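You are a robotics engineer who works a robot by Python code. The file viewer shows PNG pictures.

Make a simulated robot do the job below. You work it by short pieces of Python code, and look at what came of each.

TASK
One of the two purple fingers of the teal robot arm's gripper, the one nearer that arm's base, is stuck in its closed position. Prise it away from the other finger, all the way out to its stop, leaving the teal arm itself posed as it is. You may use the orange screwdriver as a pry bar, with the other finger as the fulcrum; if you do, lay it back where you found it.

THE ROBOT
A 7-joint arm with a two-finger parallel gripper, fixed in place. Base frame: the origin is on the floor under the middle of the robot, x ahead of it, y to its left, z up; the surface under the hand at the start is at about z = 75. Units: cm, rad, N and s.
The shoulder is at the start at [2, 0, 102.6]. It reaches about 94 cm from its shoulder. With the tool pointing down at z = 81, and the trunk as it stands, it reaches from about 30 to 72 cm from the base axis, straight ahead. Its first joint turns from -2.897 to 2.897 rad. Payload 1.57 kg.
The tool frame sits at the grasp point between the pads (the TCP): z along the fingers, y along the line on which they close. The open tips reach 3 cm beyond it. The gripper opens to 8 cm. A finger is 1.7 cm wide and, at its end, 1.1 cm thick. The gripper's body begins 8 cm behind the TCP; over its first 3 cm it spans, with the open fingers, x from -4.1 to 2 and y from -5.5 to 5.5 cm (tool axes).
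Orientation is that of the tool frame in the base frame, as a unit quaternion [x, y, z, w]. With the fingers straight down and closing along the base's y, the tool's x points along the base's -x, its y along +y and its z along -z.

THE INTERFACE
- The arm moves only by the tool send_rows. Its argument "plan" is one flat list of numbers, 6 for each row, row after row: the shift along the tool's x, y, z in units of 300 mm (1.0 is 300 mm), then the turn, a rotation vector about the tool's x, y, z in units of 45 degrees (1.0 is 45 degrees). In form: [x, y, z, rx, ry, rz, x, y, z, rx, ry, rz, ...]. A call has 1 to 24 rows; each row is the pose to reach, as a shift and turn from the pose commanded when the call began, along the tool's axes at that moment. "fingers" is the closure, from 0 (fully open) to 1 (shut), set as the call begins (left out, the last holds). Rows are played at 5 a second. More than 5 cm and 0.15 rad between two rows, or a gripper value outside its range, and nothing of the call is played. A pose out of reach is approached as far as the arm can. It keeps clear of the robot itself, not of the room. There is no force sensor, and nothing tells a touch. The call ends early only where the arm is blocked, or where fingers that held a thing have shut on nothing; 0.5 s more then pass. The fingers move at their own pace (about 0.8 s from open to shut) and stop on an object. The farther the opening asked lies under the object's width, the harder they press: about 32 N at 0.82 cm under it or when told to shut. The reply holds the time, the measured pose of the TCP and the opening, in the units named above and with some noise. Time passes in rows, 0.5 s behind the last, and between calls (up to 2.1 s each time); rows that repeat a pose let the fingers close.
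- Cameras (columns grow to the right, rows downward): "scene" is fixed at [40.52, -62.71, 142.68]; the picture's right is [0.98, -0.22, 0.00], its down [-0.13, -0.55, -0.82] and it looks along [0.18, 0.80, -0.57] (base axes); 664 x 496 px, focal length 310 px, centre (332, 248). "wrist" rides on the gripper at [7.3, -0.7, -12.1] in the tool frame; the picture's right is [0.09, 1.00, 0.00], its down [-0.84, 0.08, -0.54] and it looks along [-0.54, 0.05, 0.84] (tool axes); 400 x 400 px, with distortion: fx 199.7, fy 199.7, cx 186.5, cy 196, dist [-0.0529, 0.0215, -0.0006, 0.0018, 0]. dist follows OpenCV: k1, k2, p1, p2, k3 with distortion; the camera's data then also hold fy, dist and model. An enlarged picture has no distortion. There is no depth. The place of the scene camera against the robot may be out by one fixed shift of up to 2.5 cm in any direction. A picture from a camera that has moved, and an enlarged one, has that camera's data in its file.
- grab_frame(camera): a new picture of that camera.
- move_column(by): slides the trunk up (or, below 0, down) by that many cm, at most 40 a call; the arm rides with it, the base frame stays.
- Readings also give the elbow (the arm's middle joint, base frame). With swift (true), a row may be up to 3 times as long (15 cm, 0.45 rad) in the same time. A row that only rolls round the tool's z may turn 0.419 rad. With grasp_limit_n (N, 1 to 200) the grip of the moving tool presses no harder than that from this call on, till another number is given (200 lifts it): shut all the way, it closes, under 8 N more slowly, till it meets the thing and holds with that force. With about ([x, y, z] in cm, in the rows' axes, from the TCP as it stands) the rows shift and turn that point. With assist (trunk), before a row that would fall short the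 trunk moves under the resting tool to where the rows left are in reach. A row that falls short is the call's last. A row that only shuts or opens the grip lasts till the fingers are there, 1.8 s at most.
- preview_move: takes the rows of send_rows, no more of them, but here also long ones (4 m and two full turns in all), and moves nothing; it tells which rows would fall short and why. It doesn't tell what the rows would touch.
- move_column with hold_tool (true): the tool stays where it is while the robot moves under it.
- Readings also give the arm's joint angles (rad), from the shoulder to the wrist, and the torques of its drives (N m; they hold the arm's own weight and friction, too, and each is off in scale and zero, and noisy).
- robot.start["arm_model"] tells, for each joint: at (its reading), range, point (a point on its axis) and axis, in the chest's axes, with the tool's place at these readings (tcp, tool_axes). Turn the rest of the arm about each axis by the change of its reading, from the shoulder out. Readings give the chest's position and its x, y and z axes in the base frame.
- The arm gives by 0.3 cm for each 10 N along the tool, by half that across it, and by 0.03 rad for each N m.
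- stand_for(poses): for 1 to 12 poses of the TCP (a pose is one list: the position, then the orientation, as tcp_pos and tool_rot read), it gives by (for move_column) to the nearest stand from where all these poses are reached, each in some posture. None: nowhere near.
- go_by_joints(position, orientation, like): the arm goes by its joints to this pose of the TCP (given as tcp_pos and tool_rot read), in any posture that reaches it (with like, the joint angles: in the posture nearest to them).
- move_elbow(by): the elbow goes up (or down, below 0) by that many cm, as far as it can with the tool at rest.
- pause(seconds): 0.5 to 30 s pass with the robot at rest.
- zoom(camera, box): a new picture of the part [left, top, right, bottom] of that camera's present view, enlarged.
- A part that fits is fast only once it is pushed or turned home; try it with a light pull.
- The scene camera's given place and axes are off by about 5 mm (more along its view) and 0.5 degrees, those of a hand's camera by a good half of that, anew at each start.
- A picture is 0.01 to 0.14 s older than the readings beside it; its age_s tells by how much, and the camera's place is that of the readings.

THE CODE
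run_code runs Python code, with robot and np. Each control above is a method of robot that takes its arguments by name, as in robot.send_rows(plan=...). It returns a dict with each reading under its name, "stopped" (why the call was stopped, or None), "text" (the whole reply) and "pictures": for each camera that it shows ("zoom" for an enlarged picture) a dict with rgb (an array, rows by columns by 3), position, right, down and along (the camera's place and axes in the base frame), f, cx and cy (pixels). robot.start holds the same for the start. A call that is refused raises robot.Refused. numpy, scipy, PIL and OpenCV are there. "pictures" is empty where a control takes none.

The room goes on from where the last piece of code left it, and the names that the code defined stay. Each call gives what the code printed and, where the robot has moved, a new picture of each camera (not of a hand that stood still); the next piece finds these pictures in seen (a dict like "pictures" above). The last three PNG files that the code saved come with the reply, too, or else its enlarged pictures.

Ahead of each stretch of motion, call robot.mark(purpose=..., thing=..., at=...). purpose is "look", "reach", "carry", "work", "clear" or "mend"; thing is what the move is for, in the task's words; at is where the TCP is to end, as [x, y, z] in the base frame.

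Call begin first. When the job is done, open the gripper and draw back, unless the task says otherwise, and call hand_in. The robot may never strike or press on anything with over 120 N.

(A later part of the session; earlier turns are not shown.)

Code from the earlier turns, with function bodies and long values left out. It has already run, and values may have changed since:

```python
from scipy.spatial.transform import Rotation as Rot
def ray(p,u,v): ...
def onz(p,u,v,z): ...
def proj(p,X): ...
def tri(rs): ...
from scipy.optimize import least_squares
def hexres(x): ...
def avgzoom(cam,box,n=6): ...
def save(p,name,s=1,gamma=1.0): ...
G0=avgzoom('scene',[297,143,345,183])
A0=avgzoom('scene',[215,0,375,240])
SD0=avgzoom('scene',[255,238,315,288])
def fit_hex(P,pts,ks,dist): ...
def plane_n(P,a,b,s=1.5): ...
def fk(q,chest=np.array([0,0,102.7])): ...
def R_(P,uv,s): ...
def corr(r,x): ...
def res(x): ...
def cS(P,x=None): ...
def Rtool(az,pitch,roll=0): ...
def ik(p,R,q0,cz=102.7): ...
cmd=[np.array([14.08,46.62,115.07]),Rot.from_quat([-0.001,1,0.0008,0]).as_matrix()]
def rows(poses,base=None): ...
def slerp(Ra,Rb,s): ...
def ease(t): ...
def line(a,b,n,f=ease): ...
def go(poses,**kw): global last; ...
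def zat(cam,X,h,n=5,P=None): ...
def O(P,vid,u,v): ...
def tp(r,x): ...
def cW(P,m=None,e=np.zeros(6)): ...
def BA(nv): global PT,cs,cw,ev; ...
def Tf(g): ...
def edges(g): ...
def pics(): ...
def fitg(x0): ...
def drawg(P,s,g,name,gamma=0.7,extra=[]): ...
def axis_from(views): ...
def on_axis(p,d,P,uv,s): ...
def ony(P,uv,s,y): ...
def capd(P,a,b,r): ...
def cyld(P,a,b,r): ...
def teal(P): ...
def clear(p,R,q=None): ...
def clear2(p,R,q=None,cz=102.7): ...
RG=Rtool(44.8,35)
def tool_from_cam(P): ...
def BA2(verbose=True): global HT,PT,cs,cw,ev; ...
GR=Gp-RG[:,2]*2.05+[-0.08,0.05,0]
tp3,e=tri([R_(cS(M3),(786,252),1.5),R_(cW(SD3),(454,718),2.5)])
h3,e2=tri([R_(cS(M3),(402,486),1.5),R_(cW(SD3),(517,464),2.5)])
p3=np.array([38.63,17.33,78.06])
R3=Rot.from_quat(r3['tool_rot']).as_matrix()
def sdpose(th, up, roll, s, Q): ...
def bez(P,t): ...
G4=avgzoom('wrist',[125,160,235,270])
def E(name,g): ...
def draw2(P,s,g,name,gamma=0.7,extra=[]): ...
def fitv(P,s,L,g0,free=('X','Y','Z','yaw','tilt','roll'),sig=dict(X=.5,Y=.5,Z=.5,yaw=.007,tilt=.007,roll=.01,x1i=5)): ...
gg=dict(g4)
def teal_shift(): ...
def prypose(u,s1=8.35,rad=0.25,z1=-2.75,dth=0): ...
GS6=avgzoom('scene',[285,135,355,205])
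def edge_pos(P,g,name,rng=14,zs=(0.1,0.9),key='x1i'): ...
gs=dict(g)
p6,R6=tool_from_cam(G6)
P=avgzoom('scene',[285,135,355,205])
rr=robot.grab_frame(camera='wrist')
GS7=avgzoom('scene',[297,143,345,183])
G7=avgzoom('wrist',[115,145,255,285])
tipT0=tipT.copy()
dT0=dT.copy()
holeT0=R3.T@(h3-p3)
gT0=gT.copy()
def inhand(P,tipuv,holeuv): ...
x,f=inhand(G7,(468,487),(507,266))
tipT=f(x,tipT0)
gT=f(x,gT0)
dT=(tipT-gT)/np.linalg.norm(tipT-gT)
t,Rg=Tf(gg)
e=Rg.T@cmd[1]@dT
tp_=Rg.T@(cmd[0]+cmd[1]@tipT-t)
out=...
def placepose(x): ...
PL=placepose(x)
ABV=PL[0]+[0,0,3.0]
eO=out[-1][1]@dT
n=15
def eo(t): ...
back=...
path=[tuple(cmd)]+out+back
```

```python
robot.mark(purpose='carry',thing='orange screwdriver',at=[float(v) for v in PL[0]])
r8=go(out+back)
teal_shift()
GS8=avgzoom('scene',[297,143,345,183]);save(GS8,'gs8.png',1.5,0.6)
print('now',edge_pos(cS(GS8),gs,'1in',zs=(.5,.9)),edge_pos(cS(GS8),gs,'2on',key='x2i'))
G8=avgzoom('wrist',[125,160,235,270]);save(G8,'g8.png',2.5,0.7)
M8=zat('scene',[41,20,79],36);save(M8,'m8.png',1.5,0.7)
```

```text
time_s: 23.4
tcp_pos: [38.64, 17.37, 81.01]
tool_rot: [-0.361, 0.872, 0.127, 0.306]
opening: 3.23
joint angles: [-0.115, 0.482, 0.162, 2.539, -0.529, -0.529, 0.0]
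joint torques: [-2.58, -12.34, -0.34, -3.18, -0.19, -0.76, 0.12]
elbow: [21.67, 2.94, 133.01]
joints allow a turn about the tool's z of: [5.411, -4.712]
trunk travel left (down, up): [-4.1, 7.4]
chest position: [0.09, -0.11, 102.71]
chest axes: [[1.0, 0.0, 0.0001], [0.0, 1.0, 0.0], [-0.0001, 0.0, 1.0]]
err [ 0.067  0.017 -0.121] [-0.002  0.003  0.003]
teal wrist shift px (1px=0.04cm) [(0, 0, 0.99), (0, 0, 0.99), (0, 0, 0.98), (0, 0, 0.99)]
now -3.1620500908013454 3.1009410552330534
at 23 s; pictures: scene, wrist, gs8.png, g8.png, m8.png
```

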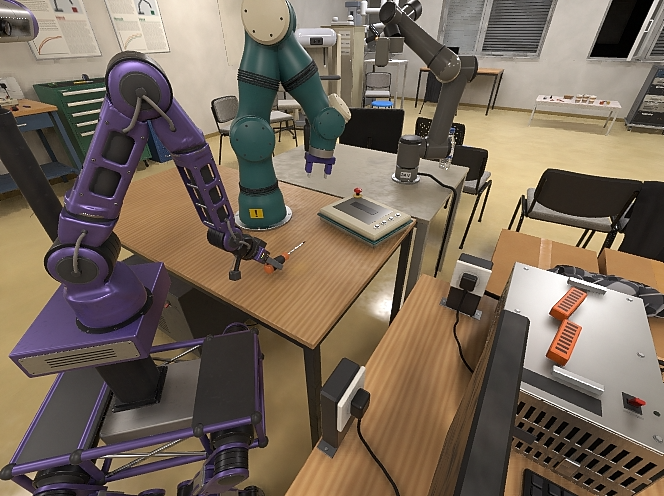

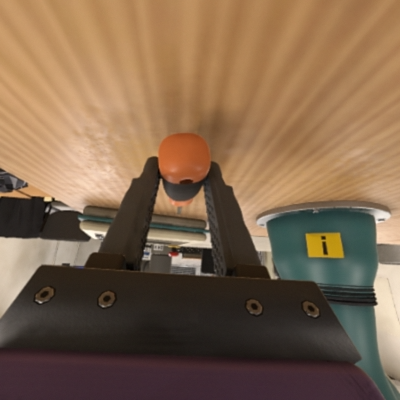

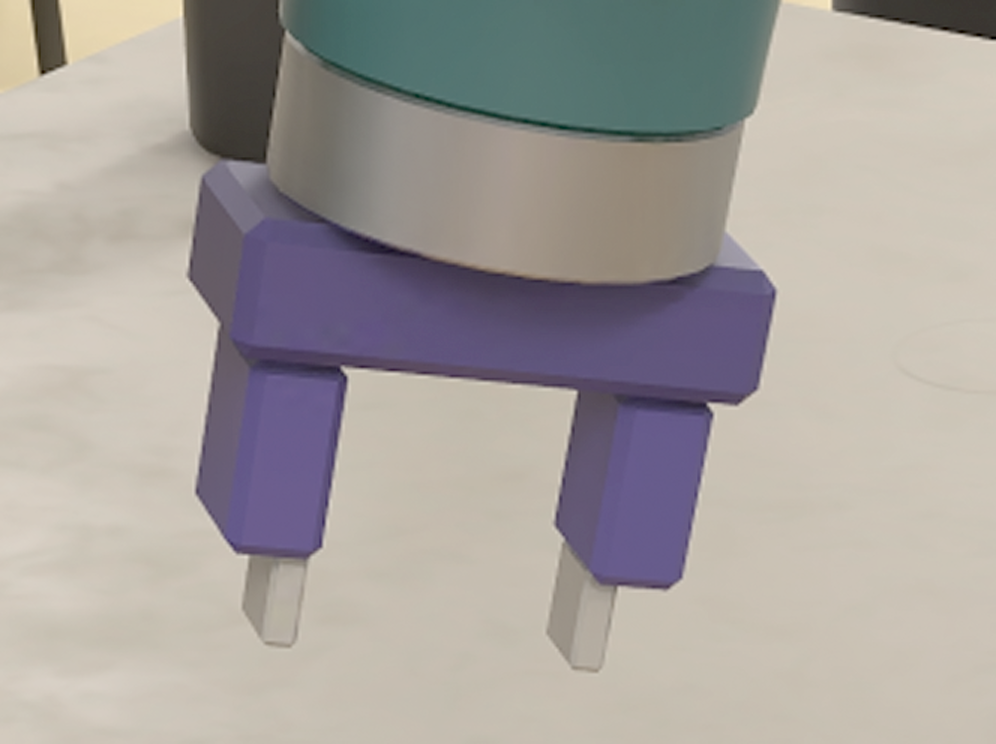

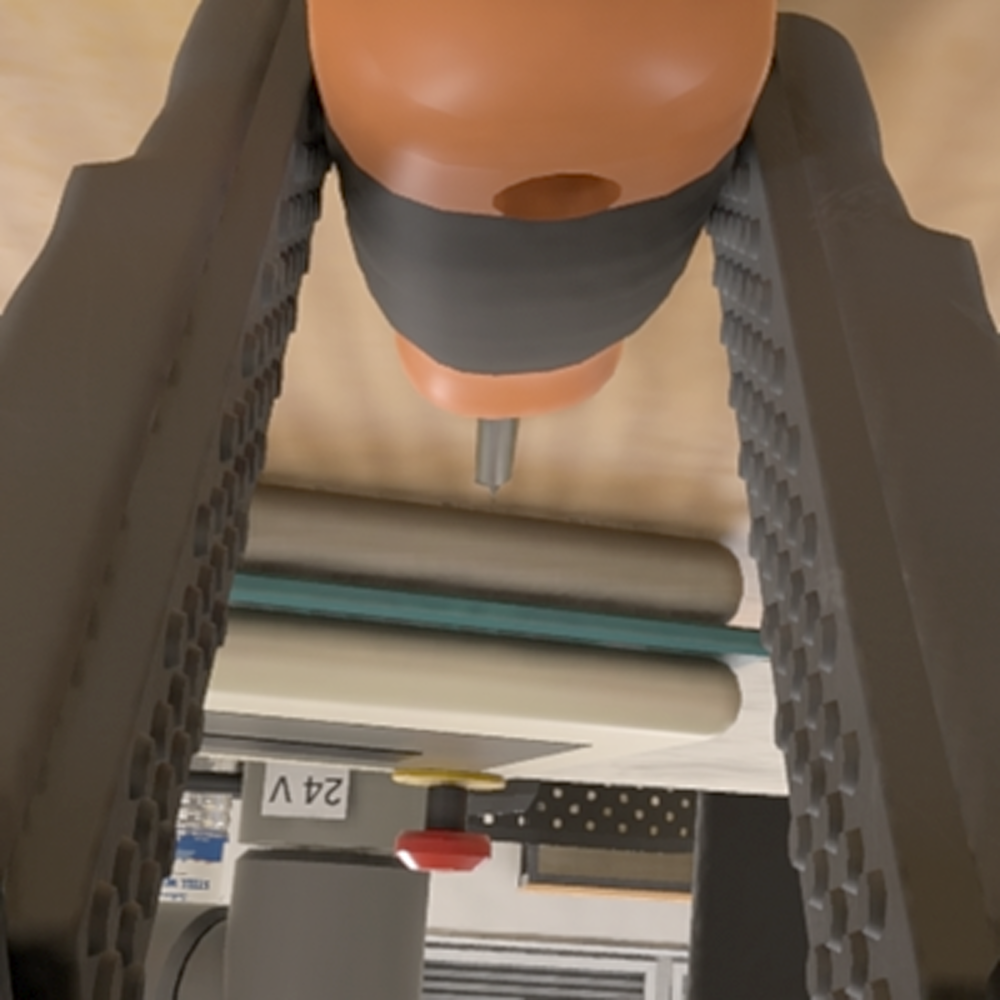

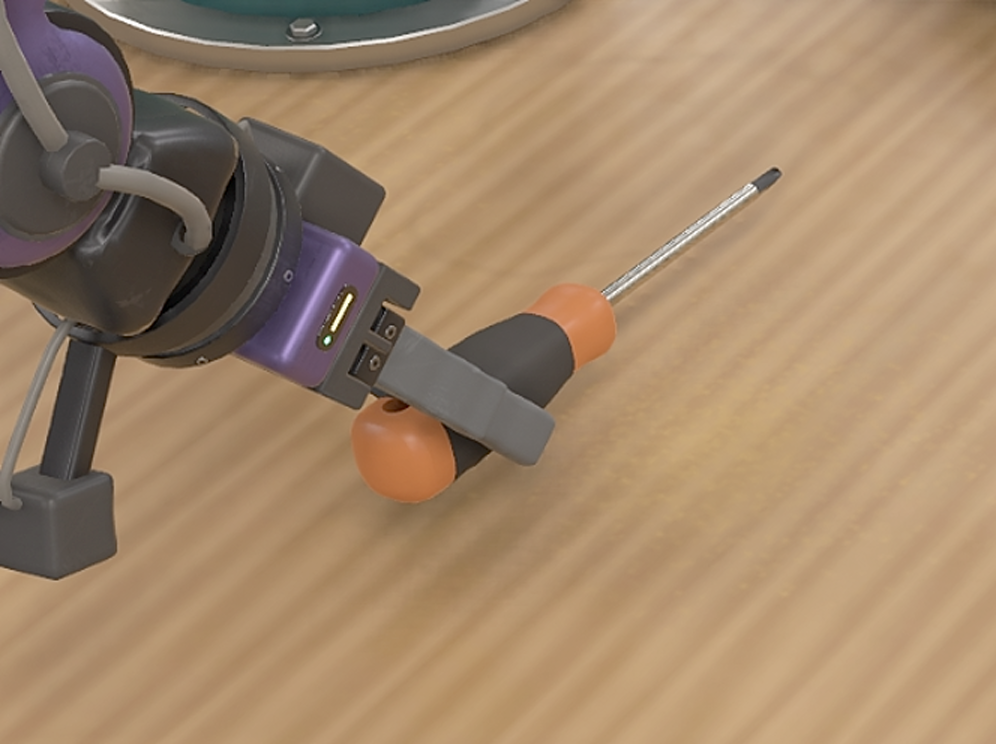

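```python
x,f=inhand(G8,(494,492),(557,198))
tp8,e=tri([R_(cS(M8),(778,171),1.5),R_(cW(G8),(494,492),2.5)]);h8,e2=tri([R_(cS(M8),(395,406),1.5),R_(cW(G8),(557,198),2.5)]);print(tp8-tp3,h8-h3)
x[1]=0;PL=placepose(x);print(PL[0]-cmd[0])
assert abs((PL[0]-cmd[0])[2]+3)<0.25
r9=go(line(cmd,PL,4))
robot.mark(purpose='clear',thing='orange screwdriver',at=[float(v) for v in PL[0]+[0,0,16]])
r10=go([PL],fingers=0.0)
M9=zat('scene',[41,20,79],36);save(M9,'m9.png',1.5,0.7)
```

```text
[3.384 0.95 ] 0.016297832235938784 [2.891 0.154 6.758 0.446]
[-0.084  0.263  3.296] [ 0.151 -0.017  3.083]
[ 0.009  0.009 -2.986]
time_s: 24.7
tcp_pos: [38.49, 17.31, 78.07]
tool_rot: [-0.362, 0.872, 0.124, 0.304]
opening: 3.23
joint angles: [-0.159, 0.592, 0.12, 2.522, -0.463, -0.611, -0.08]
joint torques: [-2.47, -13.18, -0.16, -1.64, -0.4, -0.44, 0.15]
elbow: [24.56, 4.09, 130.69]
joints allow a turn about the tool's z of: [5.411, -4.712]
trunk travel left (down, up): [-4.1, 7.4]
chest position: [0.09, -0.11, 102.71]
chest axes: [[1.0, 0.0, 0.0], [0.0, 1.0, 0.0], [0.0, 0.0, 1.0]]
err [-0.092 -0.051 -0.076] [-0.003 -0.002  0.004]
time_s: 25.4
tcp_pos: [38.48, 17.31, 78.07]
tool_rot: [-0.362, 0.873, 0.124, 0.304]
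opening: 7.99
joint angles: [-0.159, 0.592, 0.12, 2.522, -0.461, -0.611, -0.08]
joint torques: [-1.97, -13.43, -0.23, -2.24, -0.43, -0.55, 0.17]
elbow: [24.56, 4.09, 130.69]
joints allow a turn about the tool's z of: [5.411, -4.712]
trunk travel left (down, up): [-4.1, 7.4]
chest position: [0.09, -0.11, 102.71]
chest axes: [[1.0, 0.0, 0.0], [0.0, 1.0, 0.0], [0.0, 0.0, 1.0]]
err [-0.102 -0.051 -0.076] [-0.003 -0.002  0.003]
at 25 s; pictures: scene, wrist, m9.png
```

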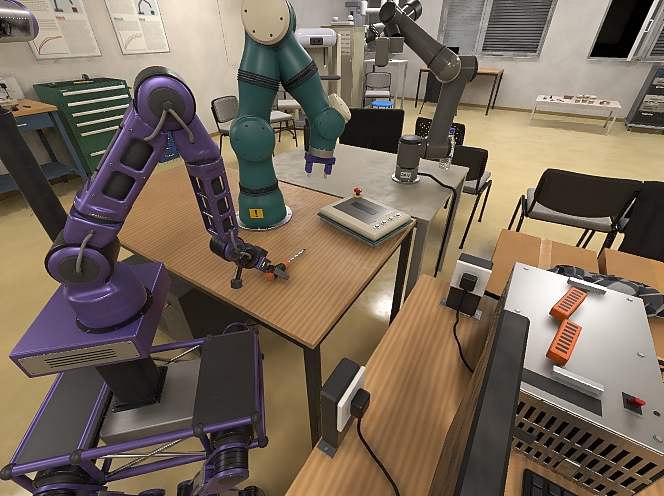

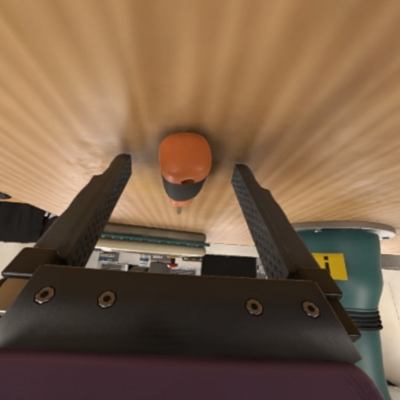

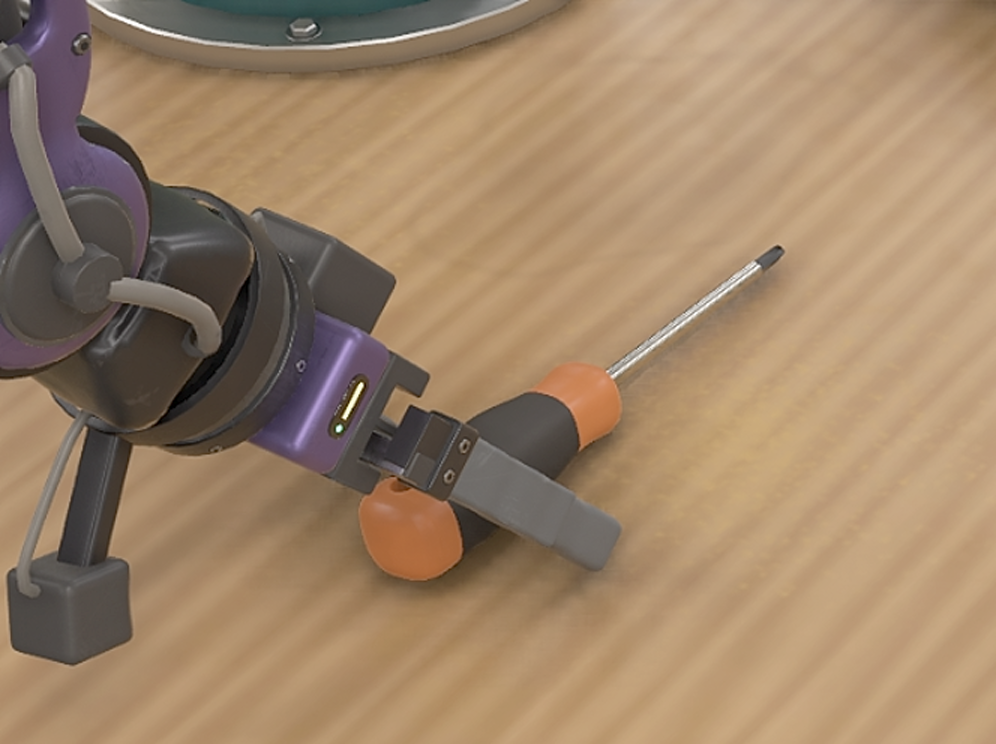

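```python
r11=go(line(cmd,(PL[0]+[0,0,16],Rtool(44.8,30)),7))
teal_shift()
GF=avgzoom('scene',[297,143,345,183]);SF=avgzoom('scene',[255,238,315,288]);AF=avgzoom('scene',[215,0,375,240])
print('finger',edge_pos(cS(GF),gs,'1in',zs=(.5,.9)),edge_pos(cS(GF),gs,'2on',key='x2i'))
save(np.hstack([G0['rgb'],GF['rgb']]),'f1.png',1,0.7);save(np.hstack([SD0['rgb'],SF['rgb']]),'f2.png');save(np.hstack([A0['rgb'],AF['rgb']]),'f3.png')
```

```text
time_s: 27.5
tcp_pos: [38.62, 17.18, 94.22]
tool_rot: [-0.368, 0.892, 0.098, 0.243]
opening: 7.99
joint angles: [0.143, 0.045, 0.468, 2.416, -2.346, -0.29, 1.951]
joint torques: [-1.66, -7.24, -0.53, -5.27, -0.09, 0.39, 0.13]
elbow: [6.71, 0.71, 138.43]
joints allow a turn about the tool's z of: [1.047, -5.411]
trunk travel left (down, up): [-4.1, 7.4]
chest position: [0.08, -0.11, 102.68]
chest axes: [[1.0, 0.0, 0.0002], [0.0, 1.0, 0.0], [-0.0002, 0.0, 1.0]]
err [ 0.038 -0.181  0.074] [ 0.002 -0.008 -0.   ]
teal wrist shift px (1px=0.04cm) [(0, 0, 0.99), (0, 0, 0.99), (0, 0, 0.98), (0, 0, 0.99)]
finger -3.1621104165327254 3.100846581717966
at 28 s; pictures: scene, wrist, f1.png, f2.png, f3.png
```

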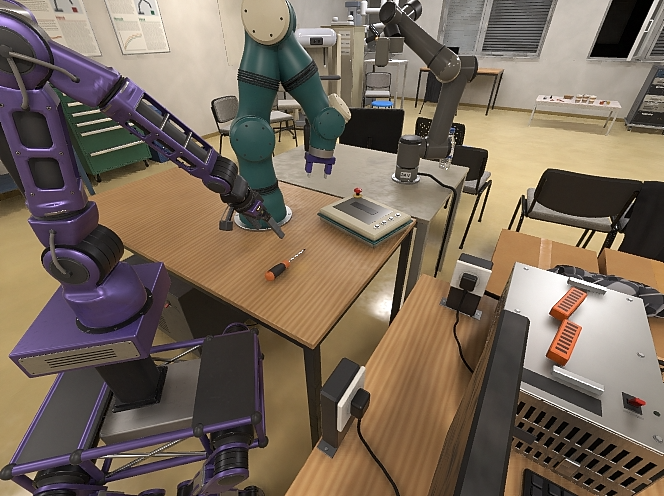

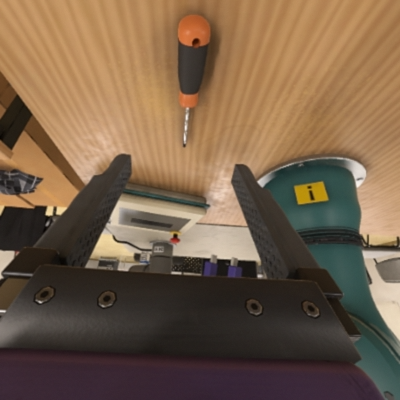

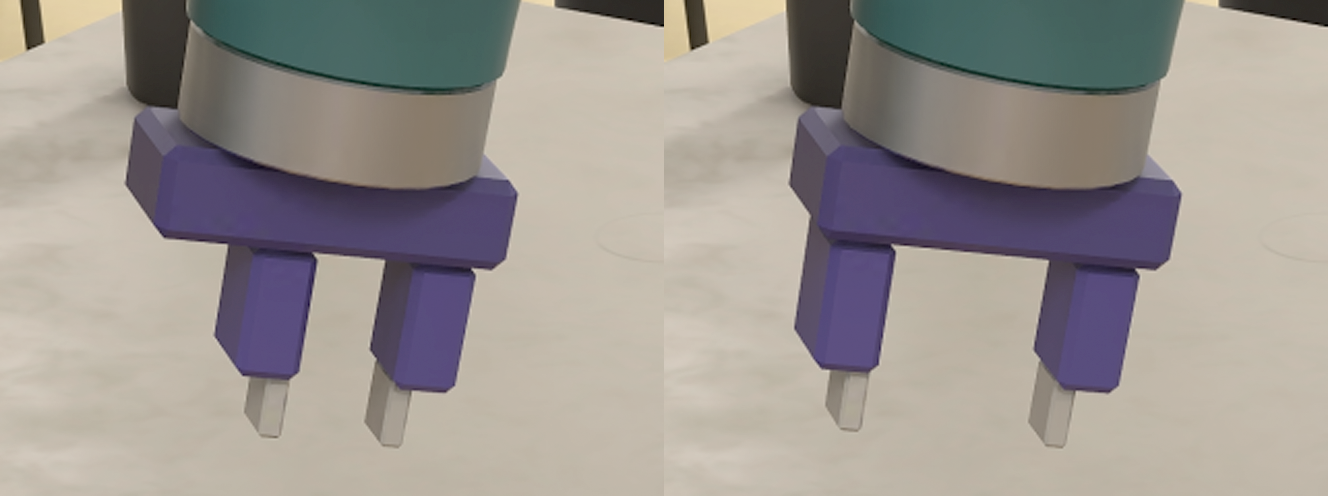

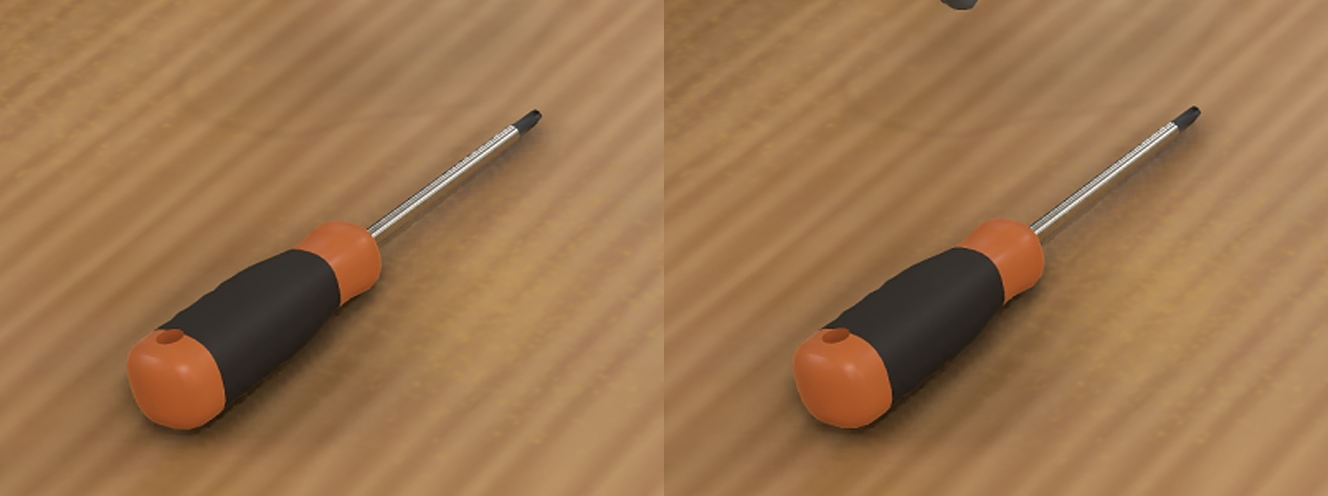

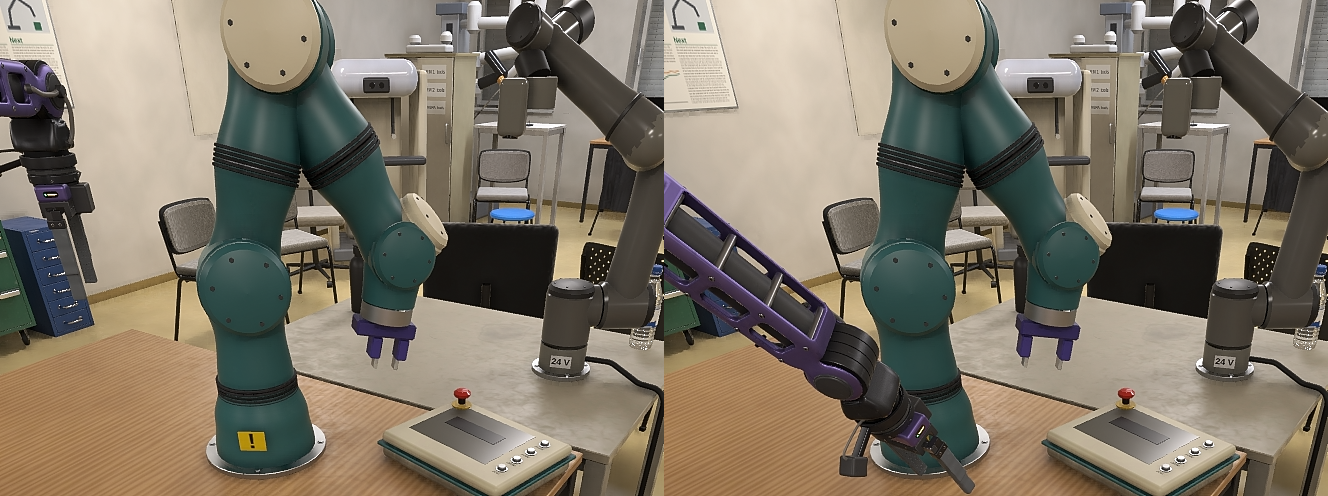

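Request:
hand_in()

```text
Handed in.
```

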